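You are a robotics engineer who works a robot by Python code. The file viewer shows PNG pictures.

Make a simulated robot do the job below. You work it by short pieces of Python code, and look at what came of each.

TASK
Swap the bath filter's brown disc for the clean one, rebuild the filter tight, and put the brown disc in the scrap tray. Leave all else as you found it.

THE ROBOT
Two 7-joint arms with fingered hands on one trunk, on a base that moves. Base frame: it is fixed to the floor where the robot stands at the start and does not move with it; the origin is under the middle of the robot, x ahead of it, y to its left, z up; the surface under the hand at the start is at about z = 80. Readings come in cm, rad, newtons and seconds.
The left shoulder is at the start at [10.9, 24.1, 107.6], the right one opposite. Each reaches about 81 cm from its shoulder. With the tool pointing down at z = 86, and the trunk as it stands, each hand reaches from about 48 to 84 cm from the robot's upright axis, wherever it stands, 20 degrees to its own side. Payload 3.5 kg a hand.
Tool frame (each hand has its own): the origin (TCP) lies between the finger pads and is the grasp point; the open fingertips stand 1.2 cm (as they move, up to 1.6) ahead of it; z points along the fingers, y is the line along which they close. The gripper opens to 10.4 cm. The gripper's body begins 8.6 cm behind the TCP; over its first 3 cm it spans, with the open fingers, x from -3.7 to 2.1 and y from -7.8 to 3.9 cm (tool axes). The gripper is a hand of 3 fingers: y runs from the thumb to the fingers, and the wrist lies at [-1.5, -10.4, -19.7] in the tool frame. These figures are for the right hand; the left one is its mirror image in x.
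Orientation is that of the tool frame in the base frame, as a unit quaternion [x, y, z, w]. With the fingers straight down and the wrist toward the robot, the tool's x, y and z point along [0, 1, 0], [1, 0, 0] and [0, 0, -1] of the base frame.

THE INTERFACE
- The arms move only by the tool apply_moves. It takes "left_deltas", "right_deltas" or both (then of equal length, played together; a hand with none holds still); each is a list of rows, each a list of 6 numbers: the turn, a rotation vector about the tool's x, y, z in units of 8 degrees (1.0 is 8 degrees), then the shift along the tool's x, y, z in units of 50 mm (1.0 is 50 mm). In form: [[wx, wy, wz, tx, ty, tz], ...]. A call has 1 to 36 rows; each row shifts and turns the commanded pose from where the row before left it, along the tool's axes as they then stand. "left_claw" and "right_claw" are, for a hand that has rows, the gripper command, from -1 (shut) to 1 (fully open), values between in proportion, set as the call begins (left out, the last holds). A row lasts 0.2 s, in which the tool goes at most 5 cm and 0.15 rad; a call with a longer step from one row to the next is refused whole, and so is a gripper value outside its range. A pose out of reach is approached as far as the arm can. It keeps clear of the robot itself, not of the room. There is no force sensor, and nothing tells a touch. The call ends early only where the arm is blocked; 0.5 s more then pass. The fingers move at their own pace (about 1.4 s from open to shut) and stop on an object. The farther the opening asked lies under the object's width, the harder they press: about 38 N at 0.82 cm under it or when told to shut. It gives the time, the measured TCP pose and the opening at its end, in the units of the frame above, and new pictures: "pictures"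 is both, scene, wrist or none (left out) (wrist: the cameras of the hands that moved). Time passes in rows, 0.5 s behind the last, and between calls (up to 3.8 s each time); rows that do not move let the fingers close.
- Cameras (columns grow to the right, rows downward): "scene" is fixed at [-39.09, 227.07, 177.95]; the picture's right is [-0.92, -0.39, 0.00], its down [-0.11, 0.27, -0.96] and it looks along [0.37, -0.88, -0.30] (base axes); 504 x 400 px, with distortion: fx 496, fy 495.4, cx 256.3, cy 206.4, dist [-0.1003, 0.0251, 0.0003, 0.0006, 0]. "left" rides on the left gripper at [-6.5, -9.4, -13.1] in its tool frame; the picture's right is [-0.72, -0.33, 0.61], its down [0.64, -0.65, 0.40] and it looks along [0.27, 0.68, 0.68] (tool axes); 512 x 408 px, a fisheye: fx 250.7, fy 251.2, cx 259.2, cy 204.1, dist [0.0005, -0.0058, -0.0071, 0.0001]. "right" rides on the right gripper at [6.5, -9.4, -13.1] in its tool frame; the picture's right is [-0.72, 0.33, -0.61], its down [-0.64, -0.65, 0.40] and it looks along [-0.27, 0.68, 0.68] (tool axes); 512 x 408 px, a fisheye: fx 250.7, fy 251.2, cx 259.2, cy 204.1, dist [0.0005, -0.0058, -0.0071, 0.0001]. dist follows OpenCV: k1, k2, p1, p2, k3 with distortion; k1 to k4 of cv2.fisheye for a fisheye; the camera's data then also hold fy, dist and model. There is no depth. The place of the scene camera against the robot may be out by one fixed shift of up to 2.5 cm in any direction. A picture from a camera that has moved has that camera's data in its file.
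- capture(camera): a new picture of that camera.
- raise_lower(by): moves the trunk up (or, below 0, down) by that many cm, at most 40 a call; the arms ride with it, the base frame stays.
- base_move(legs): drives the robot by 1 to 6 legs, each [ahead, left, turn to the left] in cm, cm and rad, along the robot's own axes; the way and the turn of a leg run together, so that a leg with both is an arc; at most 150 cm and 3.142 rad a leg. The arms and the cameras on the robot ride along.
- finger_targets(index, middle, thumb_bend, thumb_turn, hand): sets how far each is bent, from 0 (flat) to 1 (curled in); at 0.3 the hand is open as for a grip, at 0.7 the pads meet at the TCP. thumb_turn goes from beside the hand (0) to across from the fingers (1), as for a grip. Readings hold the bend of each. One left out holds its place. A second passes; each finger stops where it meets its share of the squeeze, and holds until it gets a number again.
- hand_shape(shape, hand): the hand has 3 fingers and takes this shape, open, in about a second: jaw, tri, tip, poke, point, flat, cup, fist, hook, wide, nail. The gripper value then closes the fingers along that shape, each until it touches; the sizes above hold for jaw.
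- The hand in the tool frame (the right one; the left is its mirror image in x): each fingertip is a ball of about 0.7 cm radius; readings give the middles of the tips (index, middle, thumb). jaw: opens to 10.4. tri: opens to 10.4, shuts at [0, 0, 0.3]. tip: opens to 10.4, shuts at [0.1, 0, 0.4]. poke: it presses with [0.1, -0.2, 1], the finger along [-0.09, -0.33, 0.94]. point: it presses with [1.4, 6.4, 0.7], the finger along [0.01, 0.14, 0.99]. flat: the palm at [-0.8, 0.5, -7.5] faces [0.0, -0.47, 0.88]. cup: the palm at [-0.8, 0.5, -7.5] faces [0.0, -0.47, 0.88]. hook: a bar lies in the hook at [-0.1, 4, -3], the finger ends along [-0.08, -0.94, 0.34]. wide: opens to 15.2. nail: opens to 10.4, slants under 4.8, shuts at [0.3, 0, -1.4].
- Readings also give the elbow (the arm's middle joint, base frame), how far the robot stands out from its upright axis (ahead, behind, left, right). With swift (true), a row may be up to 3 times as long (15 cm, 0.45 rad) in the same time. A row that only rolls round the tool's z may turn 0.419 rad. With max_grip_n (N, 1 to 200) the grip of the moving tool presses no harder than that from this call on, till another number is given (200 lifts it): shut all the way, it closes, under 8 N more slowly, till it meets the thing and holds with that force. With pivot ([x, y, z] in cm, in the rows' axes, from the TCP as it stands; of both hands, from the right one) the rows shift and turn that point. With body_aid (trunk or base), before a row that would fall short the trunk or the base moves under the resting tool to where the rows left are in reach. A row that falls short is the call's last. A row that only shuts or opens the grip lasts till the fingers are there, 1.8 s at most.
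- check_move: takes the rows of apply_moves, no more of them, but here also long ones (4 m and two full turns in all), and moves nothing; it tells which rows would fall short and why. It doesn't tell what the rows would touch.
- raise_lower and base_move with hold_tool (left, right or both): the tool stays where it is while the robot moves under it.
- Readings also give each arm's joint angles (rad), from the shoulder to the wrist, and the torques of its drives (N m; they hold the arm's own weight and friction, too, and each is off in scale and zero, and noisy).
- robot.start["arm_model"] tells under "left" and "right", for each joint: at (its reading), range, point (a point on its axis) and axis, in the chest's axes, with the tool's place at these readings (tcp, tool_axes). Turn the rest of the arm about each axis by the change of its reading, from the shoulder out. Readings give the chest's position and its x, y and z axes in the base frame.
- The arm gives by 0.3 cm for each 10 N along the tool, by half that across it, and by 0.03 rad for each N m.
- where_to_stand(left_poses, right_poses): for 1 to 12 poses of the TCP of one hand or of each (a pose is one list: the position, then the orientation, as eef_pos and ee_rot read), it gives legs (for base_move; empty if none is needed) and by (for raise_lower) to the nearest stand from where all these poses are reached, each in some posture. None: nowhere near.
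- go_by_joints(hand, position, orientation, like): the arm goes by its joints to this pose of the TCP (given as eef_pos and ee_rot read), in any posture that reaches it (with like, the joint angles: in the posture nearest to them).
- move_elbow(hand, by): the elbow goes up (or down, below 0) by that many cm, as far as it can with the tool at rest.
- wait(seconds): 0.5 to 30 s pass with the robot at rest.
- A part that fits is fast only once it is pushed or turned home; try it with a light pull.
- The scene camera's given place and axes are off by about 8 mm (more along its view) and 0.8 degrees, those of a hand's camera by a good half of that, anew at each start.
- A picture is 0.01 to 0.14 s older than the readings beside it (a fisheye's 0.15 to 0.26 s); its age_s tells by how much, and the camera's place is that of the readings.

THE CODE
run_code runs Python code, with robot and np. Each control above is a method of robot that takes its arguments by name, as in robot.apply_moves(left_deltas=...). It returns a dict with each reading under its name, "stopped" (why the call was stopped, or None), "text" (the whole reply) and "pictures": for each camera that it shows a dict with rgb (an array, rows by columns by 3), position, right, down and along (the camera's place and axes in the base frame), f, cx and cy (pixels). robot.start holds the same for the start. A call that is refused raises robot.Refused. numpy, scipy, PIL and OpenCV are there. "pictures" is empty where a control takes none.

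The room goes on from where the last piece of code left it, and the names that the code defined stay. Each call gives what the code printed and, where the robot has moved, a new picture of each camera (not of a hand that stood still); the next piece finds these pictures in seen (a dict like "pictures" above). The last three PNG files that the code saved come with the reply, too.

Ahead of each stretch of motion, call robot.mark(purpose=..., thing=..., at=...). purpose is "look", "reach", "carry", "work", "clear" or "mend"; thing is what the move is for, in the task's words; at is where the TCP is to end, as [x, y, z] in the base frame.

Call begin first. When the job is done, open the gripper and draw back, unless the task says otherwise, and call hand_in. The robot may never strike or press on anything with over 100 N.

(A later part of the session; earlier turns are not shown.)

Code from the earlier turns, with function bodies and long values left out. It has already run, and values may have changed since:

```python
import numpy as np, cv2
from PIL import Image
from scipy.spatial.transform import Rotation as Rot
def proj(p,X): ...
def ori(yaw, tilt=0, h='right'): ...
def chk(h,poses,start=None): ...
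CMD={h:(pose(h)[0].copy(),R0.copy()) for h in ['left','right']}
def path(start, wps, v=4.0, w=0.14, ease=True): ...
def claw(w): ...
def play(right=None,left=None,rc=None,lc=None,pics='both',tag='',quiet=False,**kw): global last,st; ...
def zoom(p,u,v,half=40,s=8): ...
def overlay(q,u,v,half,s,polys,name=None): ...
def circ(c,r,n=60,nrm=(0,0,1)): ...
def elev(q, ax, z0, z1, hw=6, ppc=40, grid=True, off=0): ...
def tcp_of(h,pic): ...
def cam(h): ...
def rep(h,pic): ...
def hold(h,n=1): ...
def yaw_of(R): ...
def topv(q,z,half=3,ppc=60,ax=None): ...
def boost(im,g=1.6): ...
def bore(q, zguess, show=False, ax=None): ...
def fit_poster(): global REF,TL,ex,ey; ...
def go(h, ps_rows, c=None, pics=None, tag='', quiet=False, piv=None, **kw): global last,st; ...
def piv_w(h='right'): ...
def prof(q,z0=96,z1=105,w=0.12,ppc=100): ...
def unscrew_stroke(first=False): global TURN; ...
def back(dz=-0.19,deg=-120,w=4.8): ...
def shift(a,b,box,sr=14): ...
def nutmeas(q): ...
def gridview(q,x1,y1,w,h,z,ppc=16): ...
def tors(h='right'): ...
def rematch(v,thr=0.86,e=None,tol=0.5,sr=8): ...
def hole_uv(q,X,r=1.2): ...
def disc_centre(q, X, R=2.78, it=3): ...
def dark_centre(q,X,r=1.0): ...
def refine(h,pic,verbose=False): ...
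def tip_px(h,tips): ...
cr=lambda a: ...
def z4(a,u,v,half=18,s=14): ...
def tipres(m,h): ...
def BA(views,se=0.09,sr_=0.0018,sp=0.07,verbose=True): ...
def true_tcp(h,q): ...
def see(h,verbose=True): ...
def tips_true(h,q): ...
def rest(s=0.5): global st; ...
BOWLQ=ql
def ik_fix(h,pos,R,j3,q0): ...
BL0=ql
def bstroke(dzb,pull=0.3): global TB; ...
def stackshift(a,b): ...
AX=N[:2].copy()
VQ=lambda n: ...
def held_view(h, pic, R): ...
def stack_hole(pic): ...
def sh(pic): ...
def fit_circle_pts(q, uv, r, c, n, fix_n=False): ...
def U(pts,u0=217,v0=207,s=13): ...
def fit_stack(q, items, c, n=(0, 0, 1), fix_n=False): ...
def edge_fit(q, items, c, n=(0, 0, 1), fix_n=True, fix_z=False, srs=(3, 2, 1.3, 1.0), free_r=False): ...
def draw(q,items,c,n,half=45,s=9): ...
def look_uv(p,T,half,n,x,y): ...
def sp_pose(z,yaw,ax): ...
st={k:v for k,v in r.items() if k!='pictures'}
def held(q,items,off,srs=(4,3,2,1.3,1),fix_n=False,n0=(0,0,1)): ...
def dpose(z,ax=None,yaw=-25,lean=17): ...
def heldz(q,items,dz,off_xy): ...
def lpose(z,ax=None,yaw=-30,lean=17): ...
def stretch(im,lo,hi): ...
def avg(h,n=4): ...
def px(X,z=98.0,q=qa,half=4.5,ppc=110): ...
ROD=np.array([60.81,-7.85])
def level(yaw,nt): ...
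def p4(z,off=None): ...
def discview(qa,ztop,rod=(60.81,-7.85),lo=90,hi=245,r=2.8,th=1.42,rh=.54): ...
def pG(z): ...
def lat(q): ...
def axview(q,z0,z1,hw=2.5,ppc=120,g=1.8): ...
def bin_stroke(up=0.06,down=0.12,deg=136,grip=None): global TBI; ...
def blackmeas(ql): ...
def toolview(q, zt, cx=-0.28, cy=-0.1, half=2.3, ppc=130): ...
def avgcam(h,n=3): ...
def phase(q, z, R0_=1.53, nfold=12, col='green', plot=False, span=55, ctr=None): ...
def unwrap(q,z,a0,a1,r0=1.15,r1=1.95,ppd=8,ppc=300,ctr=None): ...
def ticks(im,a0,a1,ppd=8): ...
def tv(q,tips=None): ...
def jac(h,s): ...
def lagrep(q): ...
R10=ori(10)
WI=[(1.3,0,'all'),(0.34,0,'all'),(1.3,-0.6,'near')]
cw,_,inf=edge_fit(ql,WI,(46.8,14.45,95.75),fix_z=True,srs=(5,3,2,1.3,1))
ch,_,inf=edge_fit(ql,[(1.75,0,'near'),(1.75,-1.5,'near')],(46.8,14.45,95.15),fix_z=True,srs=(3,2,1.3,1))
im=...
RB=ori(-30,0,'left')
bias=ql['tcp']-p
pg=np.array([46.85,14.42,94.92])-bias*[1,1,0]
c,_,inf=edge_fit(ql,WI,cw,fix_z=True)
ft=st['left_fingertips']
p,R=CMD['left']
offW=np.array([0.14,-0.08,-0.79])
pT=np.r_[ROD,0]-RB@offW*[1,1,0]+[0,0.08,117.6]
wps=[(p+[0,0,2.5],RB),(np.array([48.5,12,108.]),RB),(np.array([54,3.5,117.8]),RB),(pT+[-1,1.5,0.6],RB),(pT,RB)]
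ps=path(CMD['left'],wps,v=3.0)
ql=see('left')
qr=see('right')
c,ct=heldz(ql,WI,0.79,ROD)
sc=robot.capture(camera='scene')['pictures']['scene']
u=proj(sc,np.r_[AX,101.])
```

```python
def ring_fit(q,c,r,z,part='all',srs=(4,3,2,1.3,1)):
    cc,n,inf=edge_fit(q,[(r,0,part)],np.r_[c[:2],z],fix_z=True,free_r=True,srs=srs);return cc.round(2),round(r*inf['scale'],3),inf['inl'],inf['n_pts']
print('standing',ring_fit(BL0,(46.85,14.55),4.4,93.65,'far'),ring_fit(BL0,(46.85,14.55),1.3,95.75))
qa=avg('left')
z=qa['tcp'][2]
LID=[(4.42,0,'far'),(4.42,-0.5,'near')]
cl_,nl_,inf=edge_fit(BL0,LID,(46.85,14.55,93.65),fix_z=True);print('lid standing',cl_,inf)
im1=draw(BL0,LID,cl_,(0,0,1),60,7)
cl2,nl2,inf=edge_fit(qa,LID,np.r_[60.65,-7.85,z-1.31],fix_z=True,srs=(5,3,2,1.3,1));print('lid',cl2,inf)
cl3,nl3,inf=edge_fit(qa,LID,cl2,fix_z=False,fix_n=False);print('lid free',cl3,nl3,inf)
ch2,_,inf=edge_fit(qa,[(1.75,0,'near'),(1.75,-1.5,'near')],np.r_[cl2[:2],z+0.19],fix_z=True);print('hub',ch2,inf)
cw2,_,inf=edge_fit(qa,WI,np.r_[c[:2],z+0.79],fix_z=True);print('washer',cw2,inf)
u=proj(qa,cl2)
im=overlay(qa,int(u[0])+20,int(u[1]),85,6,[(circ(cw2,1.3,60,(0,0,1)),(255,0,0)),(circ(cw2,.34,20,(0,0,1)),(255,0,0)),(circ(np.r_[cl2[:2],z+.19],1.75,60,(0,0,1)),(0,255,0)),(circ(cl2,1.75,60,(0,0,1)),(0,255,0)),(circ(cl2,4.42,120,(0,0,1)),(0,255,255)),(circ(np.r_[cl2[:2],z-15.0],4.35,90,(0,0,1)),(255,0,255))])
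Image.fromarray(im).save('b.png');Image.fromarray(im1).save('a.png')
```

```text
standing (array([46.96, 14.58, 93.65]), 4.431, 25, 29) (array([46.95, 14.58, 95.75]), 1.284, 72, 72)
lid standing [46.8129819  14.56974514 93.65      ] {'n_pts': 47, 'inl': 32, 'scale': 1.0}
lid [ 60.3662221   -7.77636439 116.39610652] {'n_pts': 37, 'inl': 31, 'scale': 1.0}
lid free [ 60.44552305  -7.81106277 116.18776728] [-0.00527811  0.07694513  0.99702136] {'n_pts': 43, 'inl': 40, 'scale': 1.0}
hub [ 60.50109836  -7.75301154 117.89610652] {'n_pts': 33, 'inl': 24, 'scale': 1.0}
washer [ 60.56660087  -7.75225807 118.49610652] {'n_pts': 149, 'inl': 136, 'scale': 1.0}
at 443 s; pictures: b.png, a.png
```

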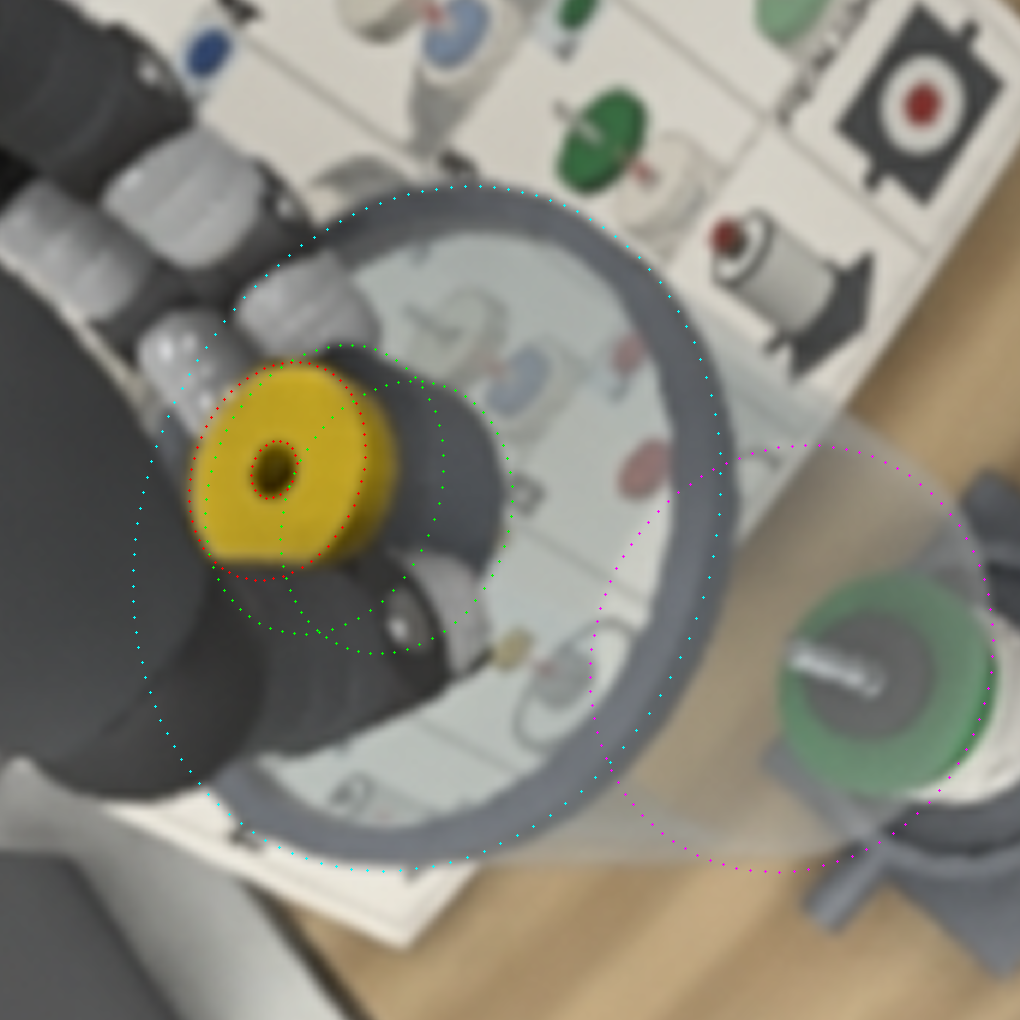

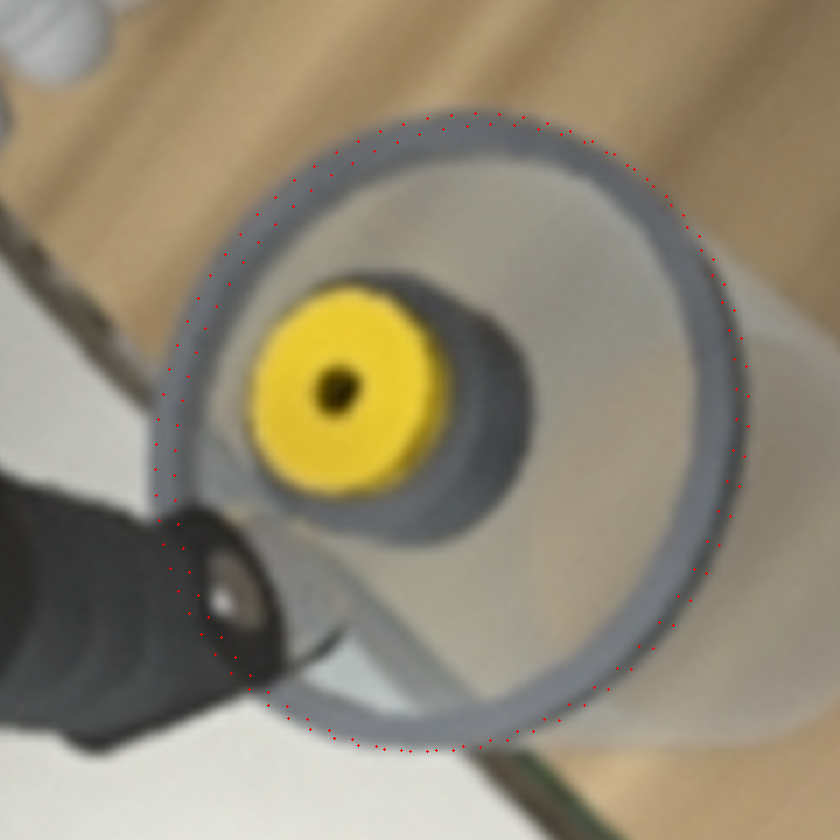

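```python
p,R=CMD['left']
pg=np.array([p[0]+0.1,p[1]-0.15,103.5])
ps=path(CMD['left'],[(pg,R)],v=2.2)
play(left=ps+[ps[-1]]*2,pics=None,tag='bowl lower');print(tors('left'))
qa=avg('left');qr=avg('right');z=qa['tcp'][2];print(qa['tcp'],qa['tcp']-CMD['left'][0])
cw2,_,inf=edge_fit(qa,WI,np.r_[ROD,z+0.79],fix_z=True);print('washer',cw2,inf,qa['R'].T@(cw2-qa['tcp']))
Image.fromarray(boost(elev(qr,AX,82,100,hw=7,ppc=60),1.0)).save('a.png')
Image.fromarray(elev(qa,AX,72,108,hw=7,ppc=30)).save('b.png')
sc=robot.capture(camera='scene')['pictures']['scene']
Image.fromarray(elev(sc,AX,78,108,hw=9,ppc=30)).save('c.png')
```

```text
bowl lower left n 10 pos [ 60.89  -8.29 103.17] err [-0.02 -0.21 -0.33] rot [0. 0. 0.] w 2.41 [[-0.64, 1.86, 0.45], [1.22, 2.06, 0.45], [-0.08, -2.25, 0.25]]
[14.09, 1.45, 6.23, -3.83, -0.36, 0.68, 0.0]
[ 60.75899227  -8.27086253 103.38690003] [-0.15028977 -0.18961897 -0.11309997]
washer [ 60.66801822  -7.87461899 104.17690003] {'n_pts': 153, 'inl': 136, 'scale': 1.0} [ 0.2979492  -0.27699145 -0.78986532]
at 445 s; pictures: scene, left, a.png, b.png, c.png
```

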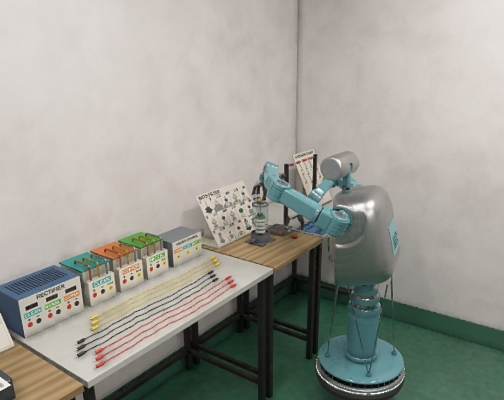

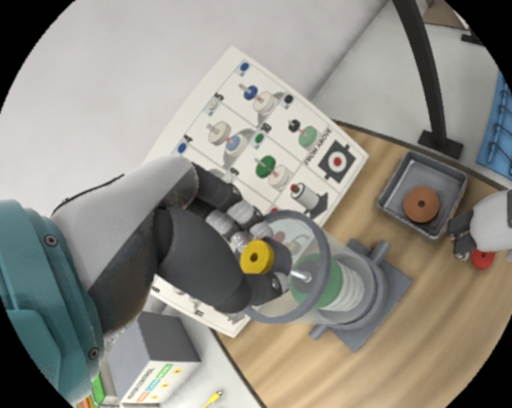

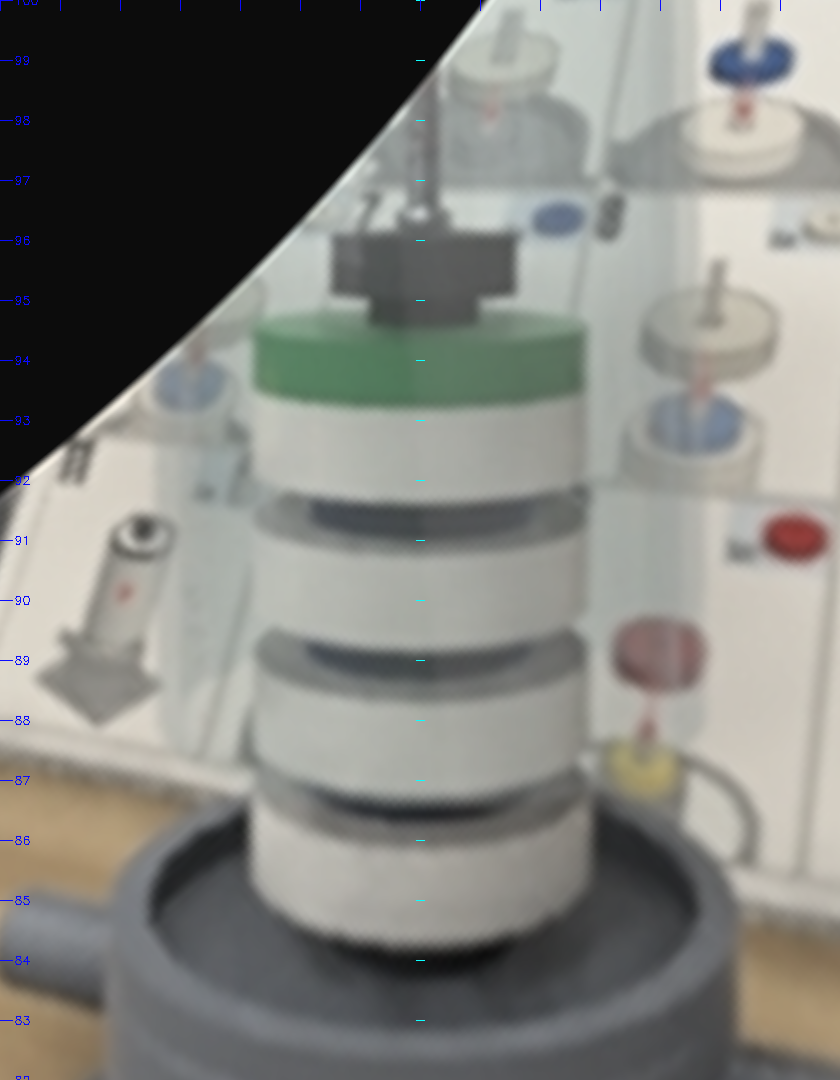

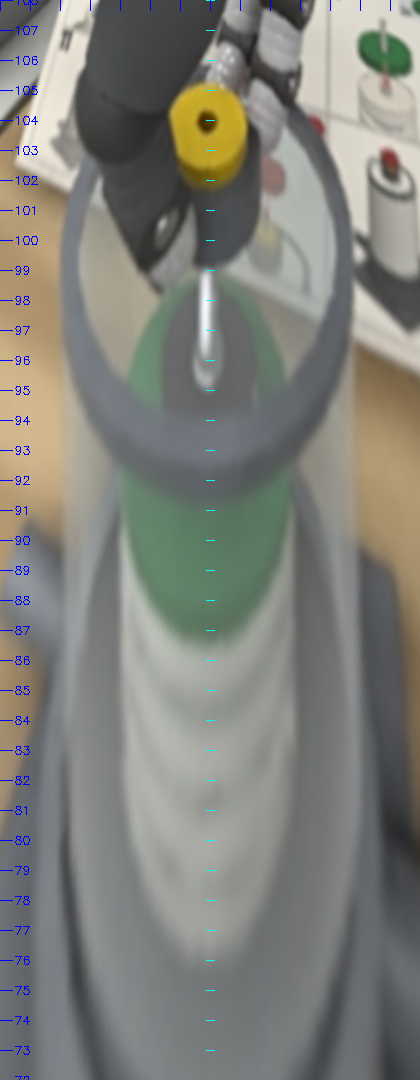

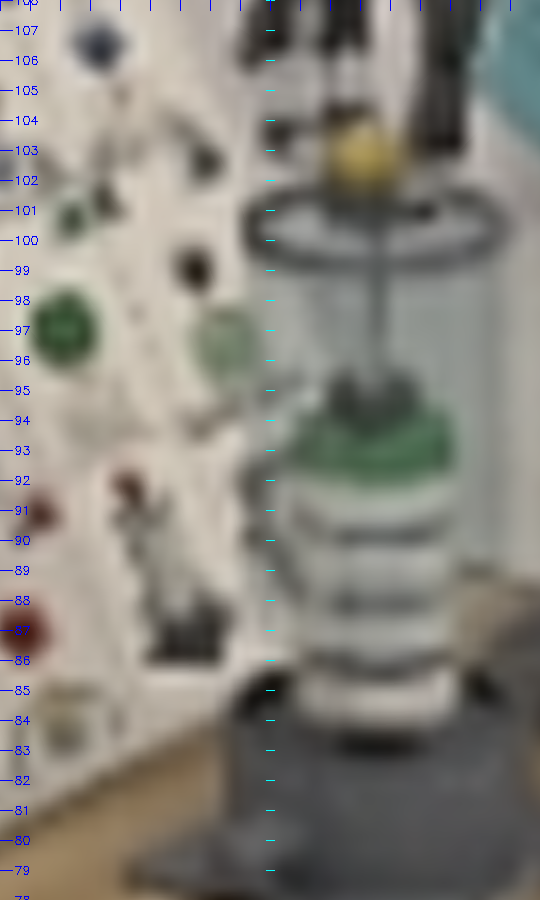

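```python
im=stretch(topv(qa,96.1,half=3.5,ppc=130),60,190).copy()
for zz,col,rr in((96.1,(255,0,0),1.55),(96.55,(255,255,0),.45),(94.63,(0,255,0),2.78),(96.1,(255,0,255),.53)):
    for u in px(circ(np.r_[ROD,zz],rr,int(20+25*rr),(0,0,1)),96.1,qa,3.5,130): cv2.circle(im,(int(u[0]),int(u[1])),1,col,-1)
Image.fromarray(im).save('a.png')
print(edge_fit(qa,[(2.78,0,'all')],np.r_[ROD,94.63],fix_z=True))
print(edge_fit(qa,[(2.78,-1.03,'near')],np.r_[ROD,94.63],fix_z=True))
print(edge_fit(qa,[(1.75,0,'near'),(1.75,-1.5,'near')],np.r_[cw2[:2],z+0.19],fix_z=True))
# the same hub as it first stood on the filter, seen from the same grip
q0_=BOWLQ;print(np.round(q0_['position'],2),q0_.get('tcp'))
print(edge_fit(q0_,WI,np.r_[ROD,100.0],fix_z=True))
```

```text
(array([60.7759357 , -7.83980585, 94.63      ]), array([0., 0., 1.]), {'n_pts': 35, 'inl': 31, 'scale': 1.0})
(array([60.83700588, -7.84321124, 94.63      ]), array([0., 0., 1.]), {'n_pts': 28, 'inl': 25, 'scale': 1.0})
(array([ 60.59767441,  -7.8845995 , 103.57690003]), array([0., 0., 1.]), {'n_pts': 29, 'inl': 28, 'scale': 1.0})
[ 48.63  -9.14 115.35] [ 60.45897027  -8.00421898 101.80279733]
(array([ 60.83061605,  -7.74622711, 100.        ]), array([0., 0., 1.]), {'n_pts': 66, 'inl': 53, 'scale': 1.0})
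at 445 s; pictures: a.png
```

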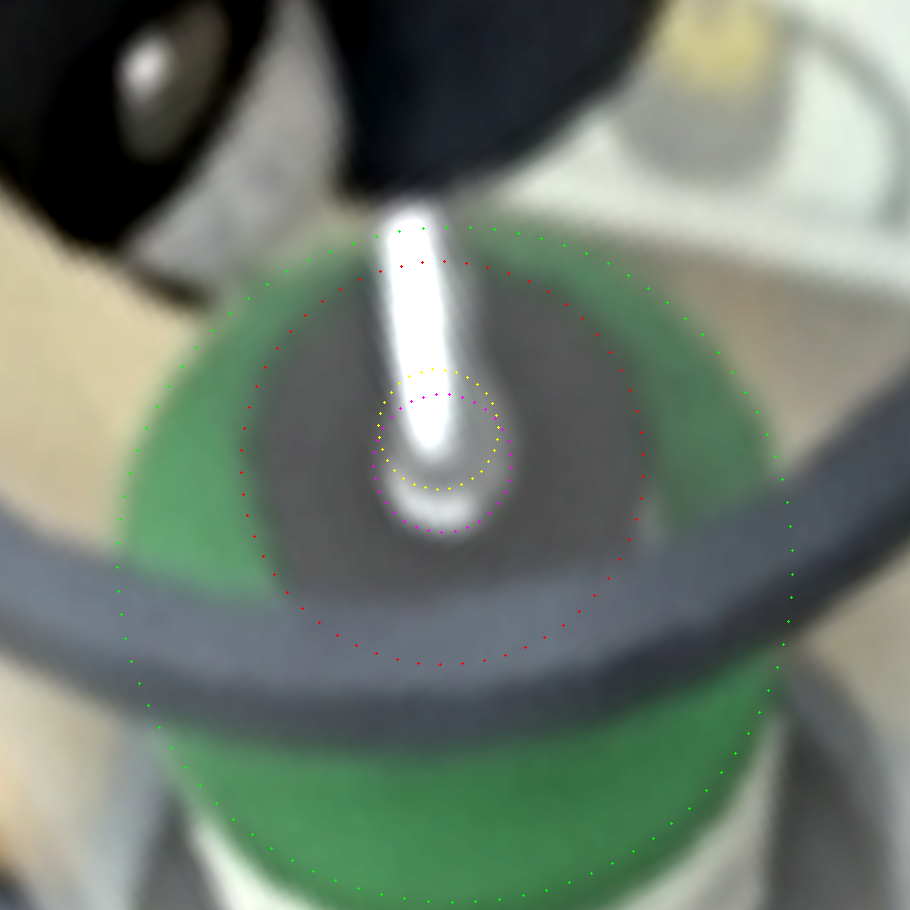

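```python
p,R=CMD['left'];R2=Rot.from_rotvec([0.009,0,0]).as_matrix()@R
s=np.array([0.13,0.0,0])
ps=[(p+s+[0,0,-dz],R2) for dz in (0.1,0.35,0.6,0.85,1.1,1.3)]
play(left=ps+[ps[-1]]*2,pics=None,tag='bowl on rod');print(tors('left'))
qa=avg('left');qr=avg('right');z=qa['tcp'][2];print(qa['tcp'],qa['tcp']-CMD['left'][0])
cw2,_,inf=edge_fit(qa,WI,np.r_[ROD,z+0.79],fix_z=True);print('washer',cw2,inf,qa['R'].T@(cw2-qa['tcp']))
Image.fromarray(boost(elev(qr,AX,82,100,hw=7,ppc=60),1.0)).save('a.png')
u=proj(qa,cw2);Image.fromarray(zoom(qa,int(u[0])+30,int(u[1])+10,80,6)).save('b.png')
```

```text
bowl on rod left n 8 pos [ 60.95  -8.24 102.24] err [-0.09 -0.16  0.04] rot [-0.1  0.1  0. ] w 2.38 [[-0.64, 1.86, 0.45], [1.22, 2.06, 0.45], [-0.08, -2.25, 0.25]]
[13.15, 2.91, 5.38, -4.02, -0.95, 0.78, 0.08]
[ 60.94955238  -8.24538853 102.25646452] [-0.08972965 -0.16414498  0.05646452]
washer [ 60.77347128  -7.88119692 103.04646452] {'n_pts': 147, 'inl': 127, 'scale': 1.0} [ 0.231229   -0.33980358 -0.78664272]
at 447 s; pictures: scene, left, a.png, b.png
```

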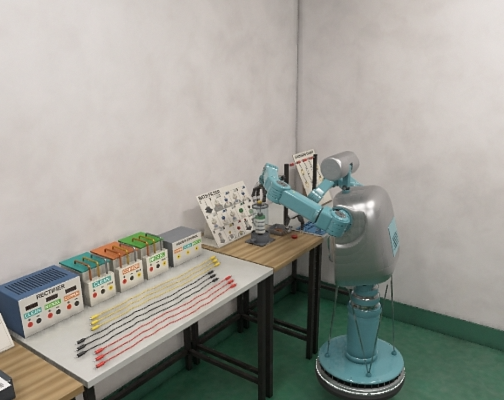

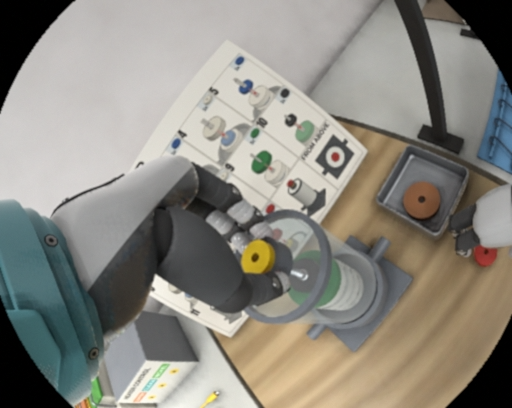

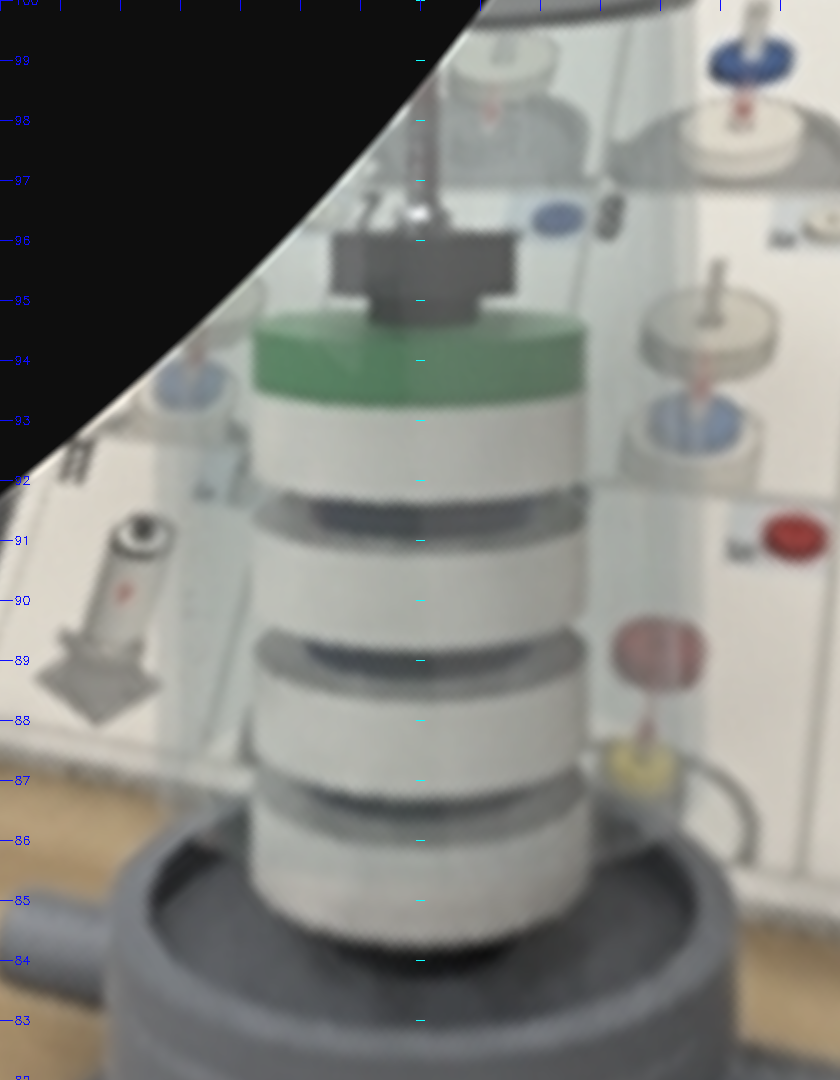

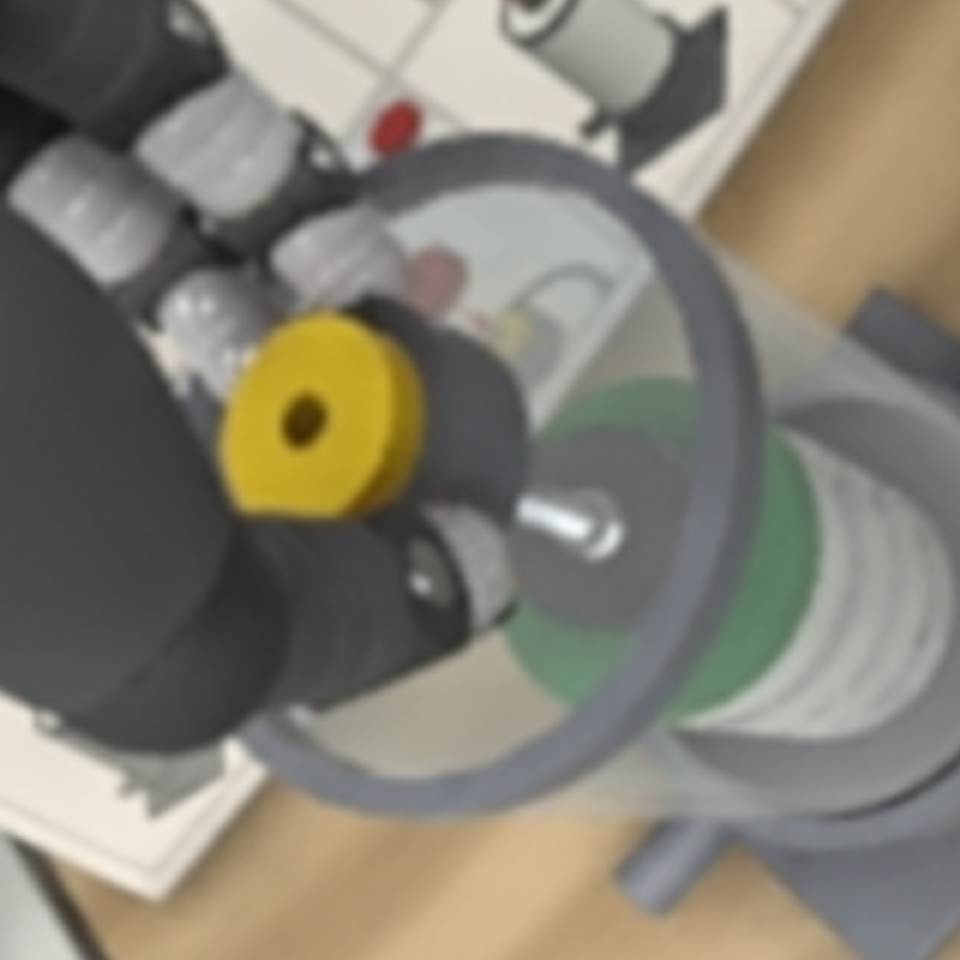

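```python
p,R=CMD['left']
ps=[(p+[0,0,-dz],R) for dz in (0.25,0.5,0.75)]
play(left=ps+[ps[-1]]*1,pics=None,tag='bowl on rod2');print(tors('left'))
if st['left_eef_pos'][2]-CMD['left'][0][2]<0.3 and tors('left')[0]>11.8:
    p,R=CMD['left']
    ps=[(p+[0,0,-dz],R) for dz in (0.25,0.5,0.75,1.0)]
    play(left=ps+[ps[-1]]*2,pics=None,tag='bowl on rod3');print(tors('left'))
qa=avg('left');qr=avg('right');z=qa['tcp'][2];print(qa['tcp'],qa['tcp']-CMD['left'][0])
cw2,_,inf=edge_fit(qa,WI,np.r_[ROD,z+0.79],fix_z=True);print('washer',cw2,inf,qa['R'].T@(cw2-qa['tcp']))
Image.fromarray(boost(elev(qr,AX,81,100,hw=7,ppc=60),1.0)).save('a.png')
u=proj(qa,cw2);Image.fromarray(zoom(qa,int(u[0])+50,int(u[1])+10,95,5)).save('b.png')
```

```text
bowl on rod2 left n 4 pos [ 61.05  -8.23 101.64] err [ 0.01 -0.15  0.19] rot [-0.2  0.1  0. ] w 2.39 [[-0.64, 1.86, 0.45], [1.22, 2.06, 0.45], [-0.09, -2.2, 0.3]]
[13.58, 3.6, 5.09, -3.72, -1.03, 0.46, 0.02]
bowl on rod3 left n 6 pos [ 61.16  -8.11 100.45] err [ 0.12 -0.03  0.  ] rot [ 0.   0.2 -0.1] w 2.42 [[-0.64, 1.86, 0.45], [1.1, 1.95, 0.3], [-0.03, -2.31, 0.28]]
[13.38, 3.48, 4.74, -4.09, -1.11, 0.36, -0.03]
[ 60.97816462  -8.17436034 100.51451869] [-0.06111742 -0.09311679  0.06451869]
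washer [ 60.68211205  -7.89031644 101.30451869] {'n_pts': 149, 'inl': 135, 'scale': 1.0} [ 0.10167038 -0.40335315 -0.78701806]
at 449 s; pictures: scene, left, a.png, b.png
```

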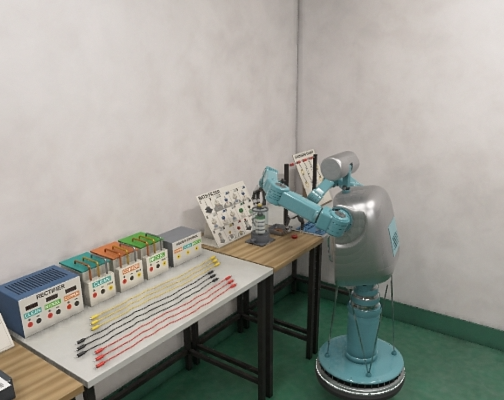

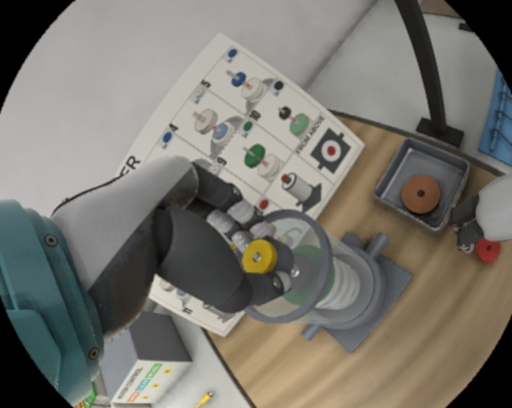

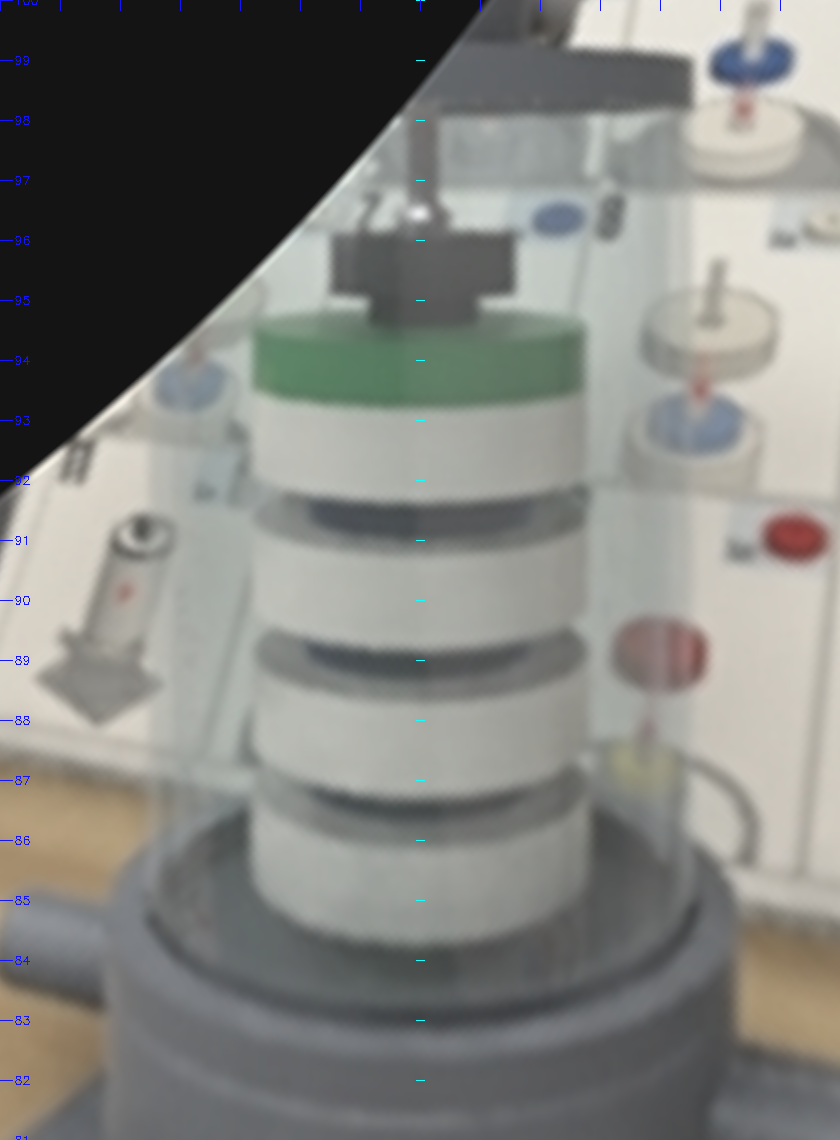

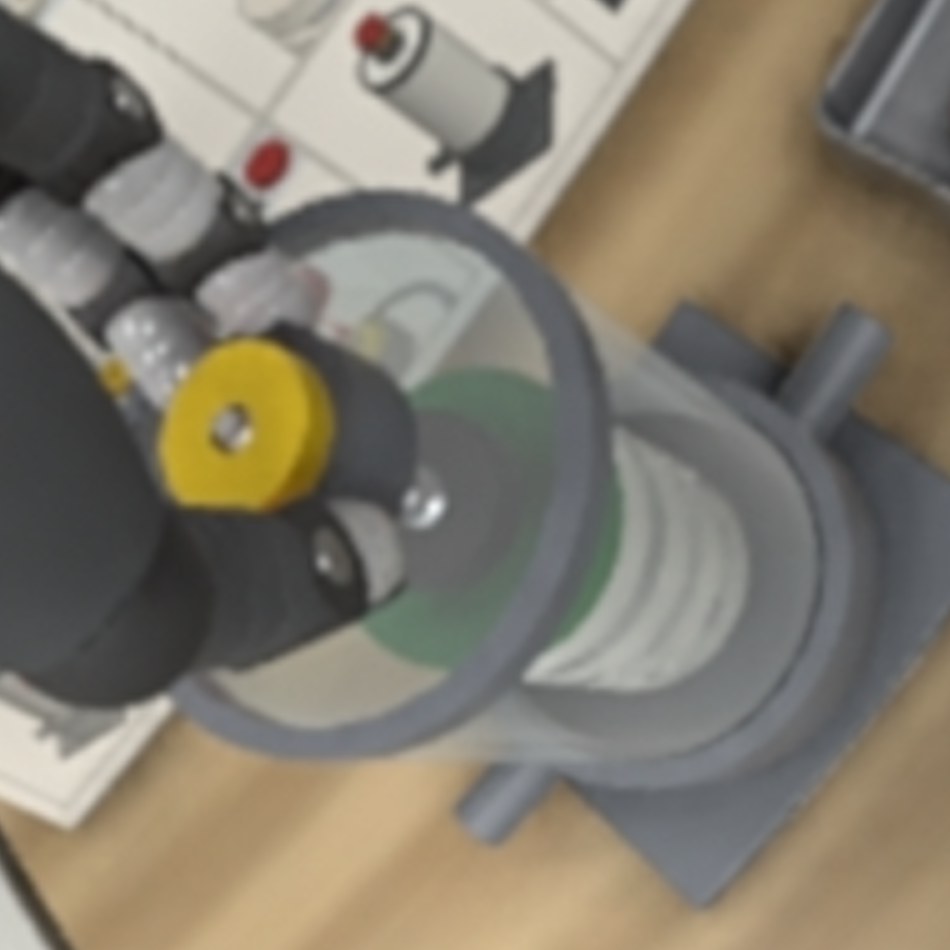

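```python
p,R=CMD['left']
ps=[(p+[-0.04,0,-dz],R) for dz in (0.25,0.5,0.75)]
play(left=ps+[ps[-1]]*1,pics=None,tag='bowl in rim');print(tors('left'))
if st['left_eef_pos'][2]-CMD['left'][0][2]<0.3 and tors('left')[0]>11.5:
    p,R=CMD['left']
    ps=[(p+[0,0,-dz],R) for dz in (0.25,0.5,0.7)]
    play(left=ps+[ps[-1]]*2,pics=None,tag='bowl seat');print(tors('left'))
qa=avg('left');qr=avg('right');z=qa['tcp'][2];print(qa['tcp'],qa['tcp']-CMD['left'][0])
cw2,_,inf=edge_fit(qa,WI,np.r_[ROD,z+0.79],fix_z=True);print('washer',cw2,inf,qa['R'].T@(cw2-qa['tcp']))
Image.fromarray(boost(elev(qr,AX,81,100,hw=7,ppc=60),1.0)).save('a.png')
u=proj(qa,cw2);Image.fromarray(zoom(qa,int(u[0])+50,int(u[1])+10,95,5)).save('b.png')
```

```text
bowl in rim left n 4 pos [60.82 -8.24 99.81] err [-0.18 -0.16  0.11] rot [-0.2  0.1  0. ] w 2.42 [[-0.64, 1.86, 0.45], [1.1, 1.95, 0.3], [-0.03, -2.31, 0.28]]
[13.83, 1.68, 5.79, -3.8, -0.69, 0.55, 0.09]
bowl seat left n 5 pos [61.03 -8.25 99.33] err [ 0.03 -0.17  0.33] rot [-0.3  0.   0. ] w 2.47 [[-0.64, 1.86, 0.45], [1.1, 1.95, 0.3], [-0.03, -2.31, 0.28]]
[11.53, 1.12, 3.96, -2.77, -0.37, 0.18, 0.05]
[60.93747083 -8.165841   99.39611919] [-0.0618112  -0.08459745  0.39611919]
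washer [ 60.64335609  -7.91176836 100.18611919] {'n_pts': 128, 'inl': 108, 'scale': 1.0} [ 0.07692081 -0.38429825 -0.78838724]
at 451 s; pictures: scene, left, a.png, b.png
```

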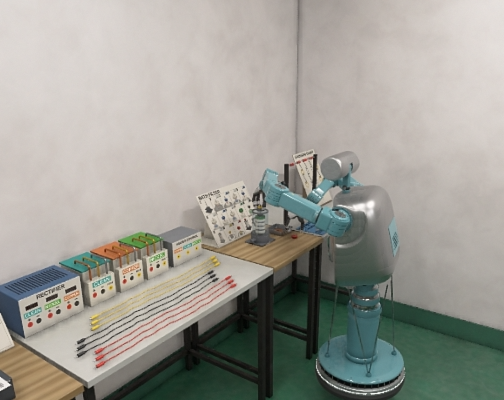

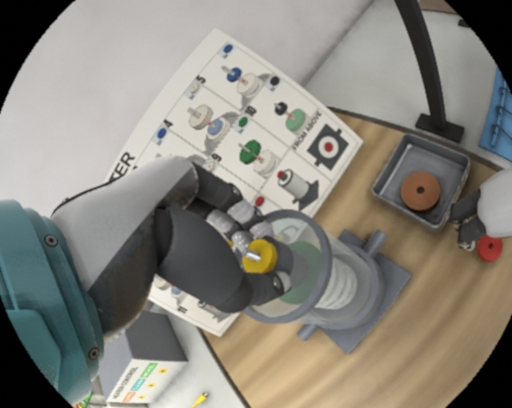

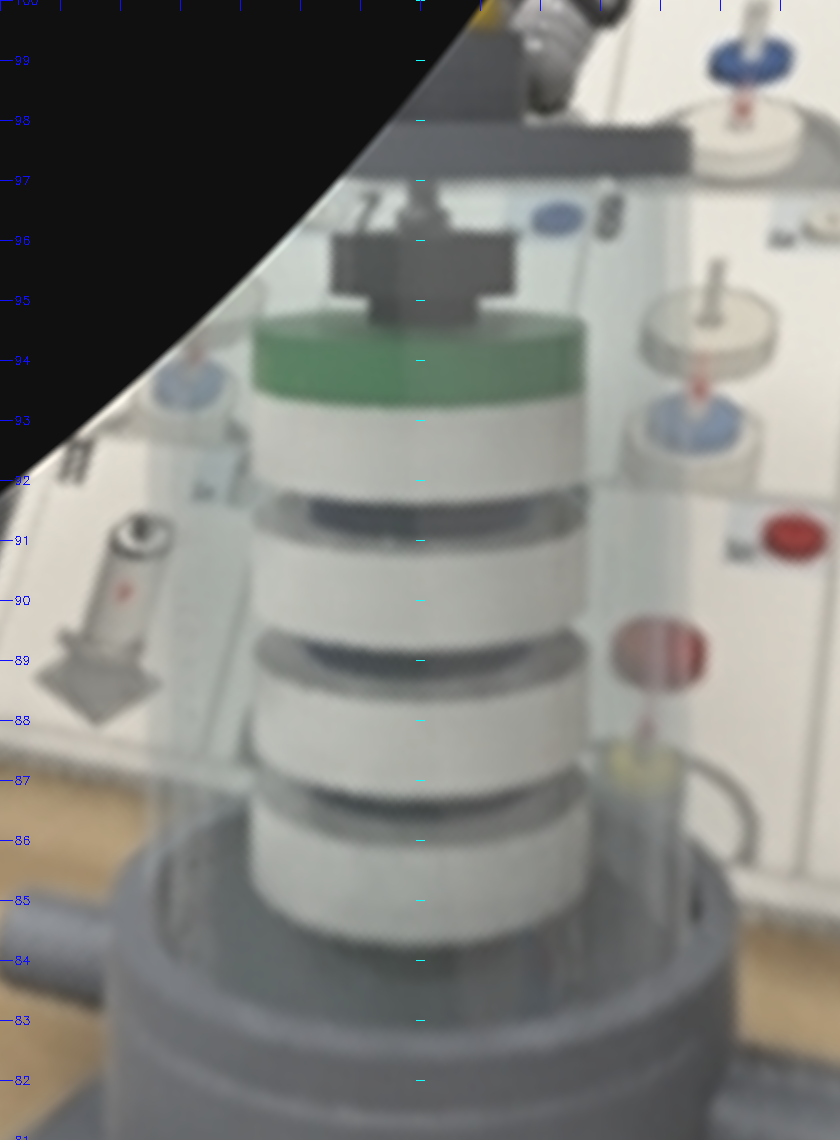

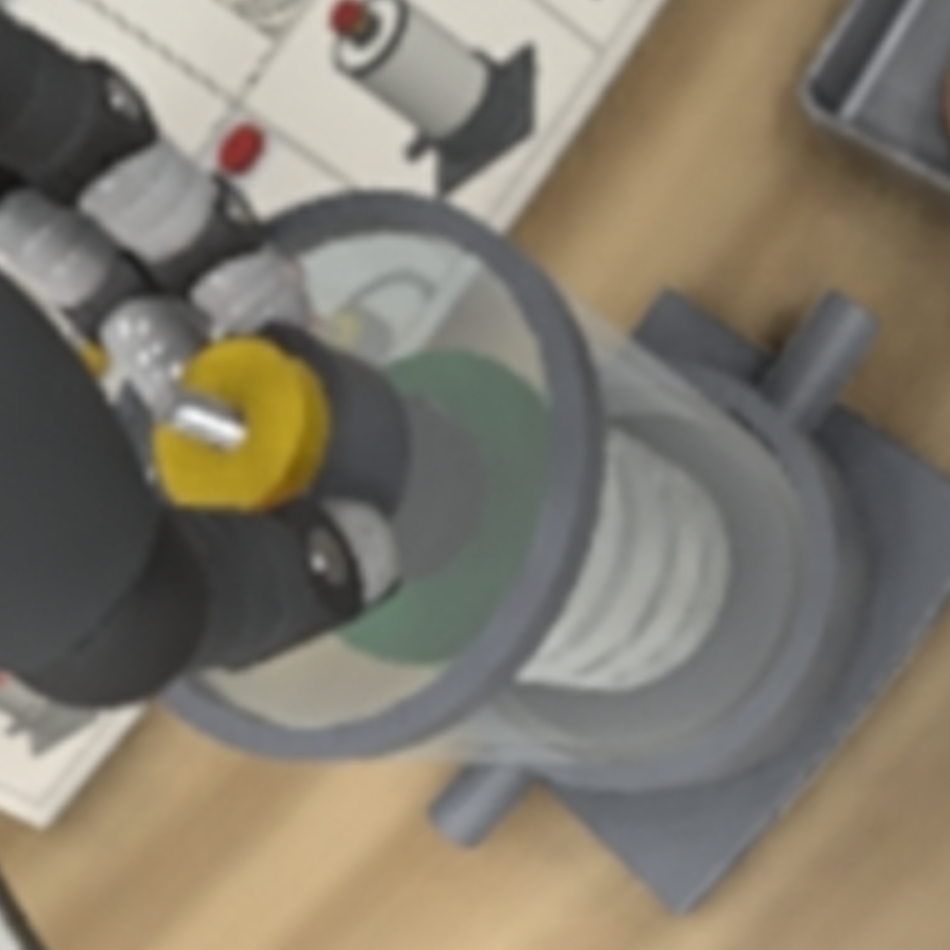

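```python
qr=see('right')
RN=[(1.73,0,'all'),(0.31,0,'all'),(1.73,-0.9,'near')]
cr_,_,inf=edge_fit(qr,RN,(44.9,-19.1,81.42),fix_z=True,srs=(6,4,3,2,1.3,1));print('red',cr_,inf)
print(edge_fit(qr,RN,cr_,fix_z=False))
im=draw(qr,RN,cr_,(0,0,1),40,10);Image.fromarray(im).save('c.png')
LW=(np.array([47,14.4,97.5]),ori(-38,0,'left'))
robot.mark(purpose='clear',thing='clear bowl, seated',at=list(map(float,LW[0])))
p,R=CMD['left']
play(left=[(p+[0,0,0.3],R)],lc=claw(5.4),pics=None,tag='bowl open')
p,R=CMD['left']
wps=[(np.r_[p[:2],103.6],R),(np.array([57,-2,105.]),ori(-32,0,'left')),(np.array([49.5,10.5,100.]),LW[1]),LW]
ps=path(CMD['left'],wps,v=3.8)
play(left=ps+[ps[-1]]*2,pics=None,tag='left away')
ql=avg('left');qr=avg('right')
Image.fromarray(np.hstack([elev(qr,AX,81,104,hw=6,ppc=40),elev(ql,AX,81,104,hw=6,ppc=40)])).save('a.png')
Image.fromarray(ql['rgb']).resize((1024,816),Image.LANCZOS).save('b.png')
```

```text
refine 18 [-0.07 -0.03 -0.06] [0.08 0.01 0.15]
 true right [ 44.85 -19.    84.69] minus cmd [-0.05  0.1  -0.01] [-0.12 -0.17 -0.09]
red [ 44.93054356 -19.34979117  81.42      ] {'n_pts': 157, 'inl': 127, 'scale': 1.0}
(array([ 44.72605592, -19.25950216,  81.74894144]), array([0., 0., 1.]), {'n_pts': 157, 'inl': 146, 'scale': 1.0})
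bowl open left n 1 pos [60.99 -8.21 99.44] err [-0.01 -0.13  0.14] rot [-0.2  0.1  0. ] w 2.95 [[-0.71, 2.13, 0.49], [0.99, 2.17, 0.39], [-0.13, -2.62, 0.31]]
left away left n 12 pos [46.95 14.39 97.56] err [-0.05 -0.01  0.06] rot [-0.1 -0.1  0.2] w 5.38 [[-0.63, 3.41, 0.44], [1.1, 3.39, 0.41], [-0.02, -3.46, 0.32]]
at 455 s; pictures: scene, left, c.png, a.png, b.png
```

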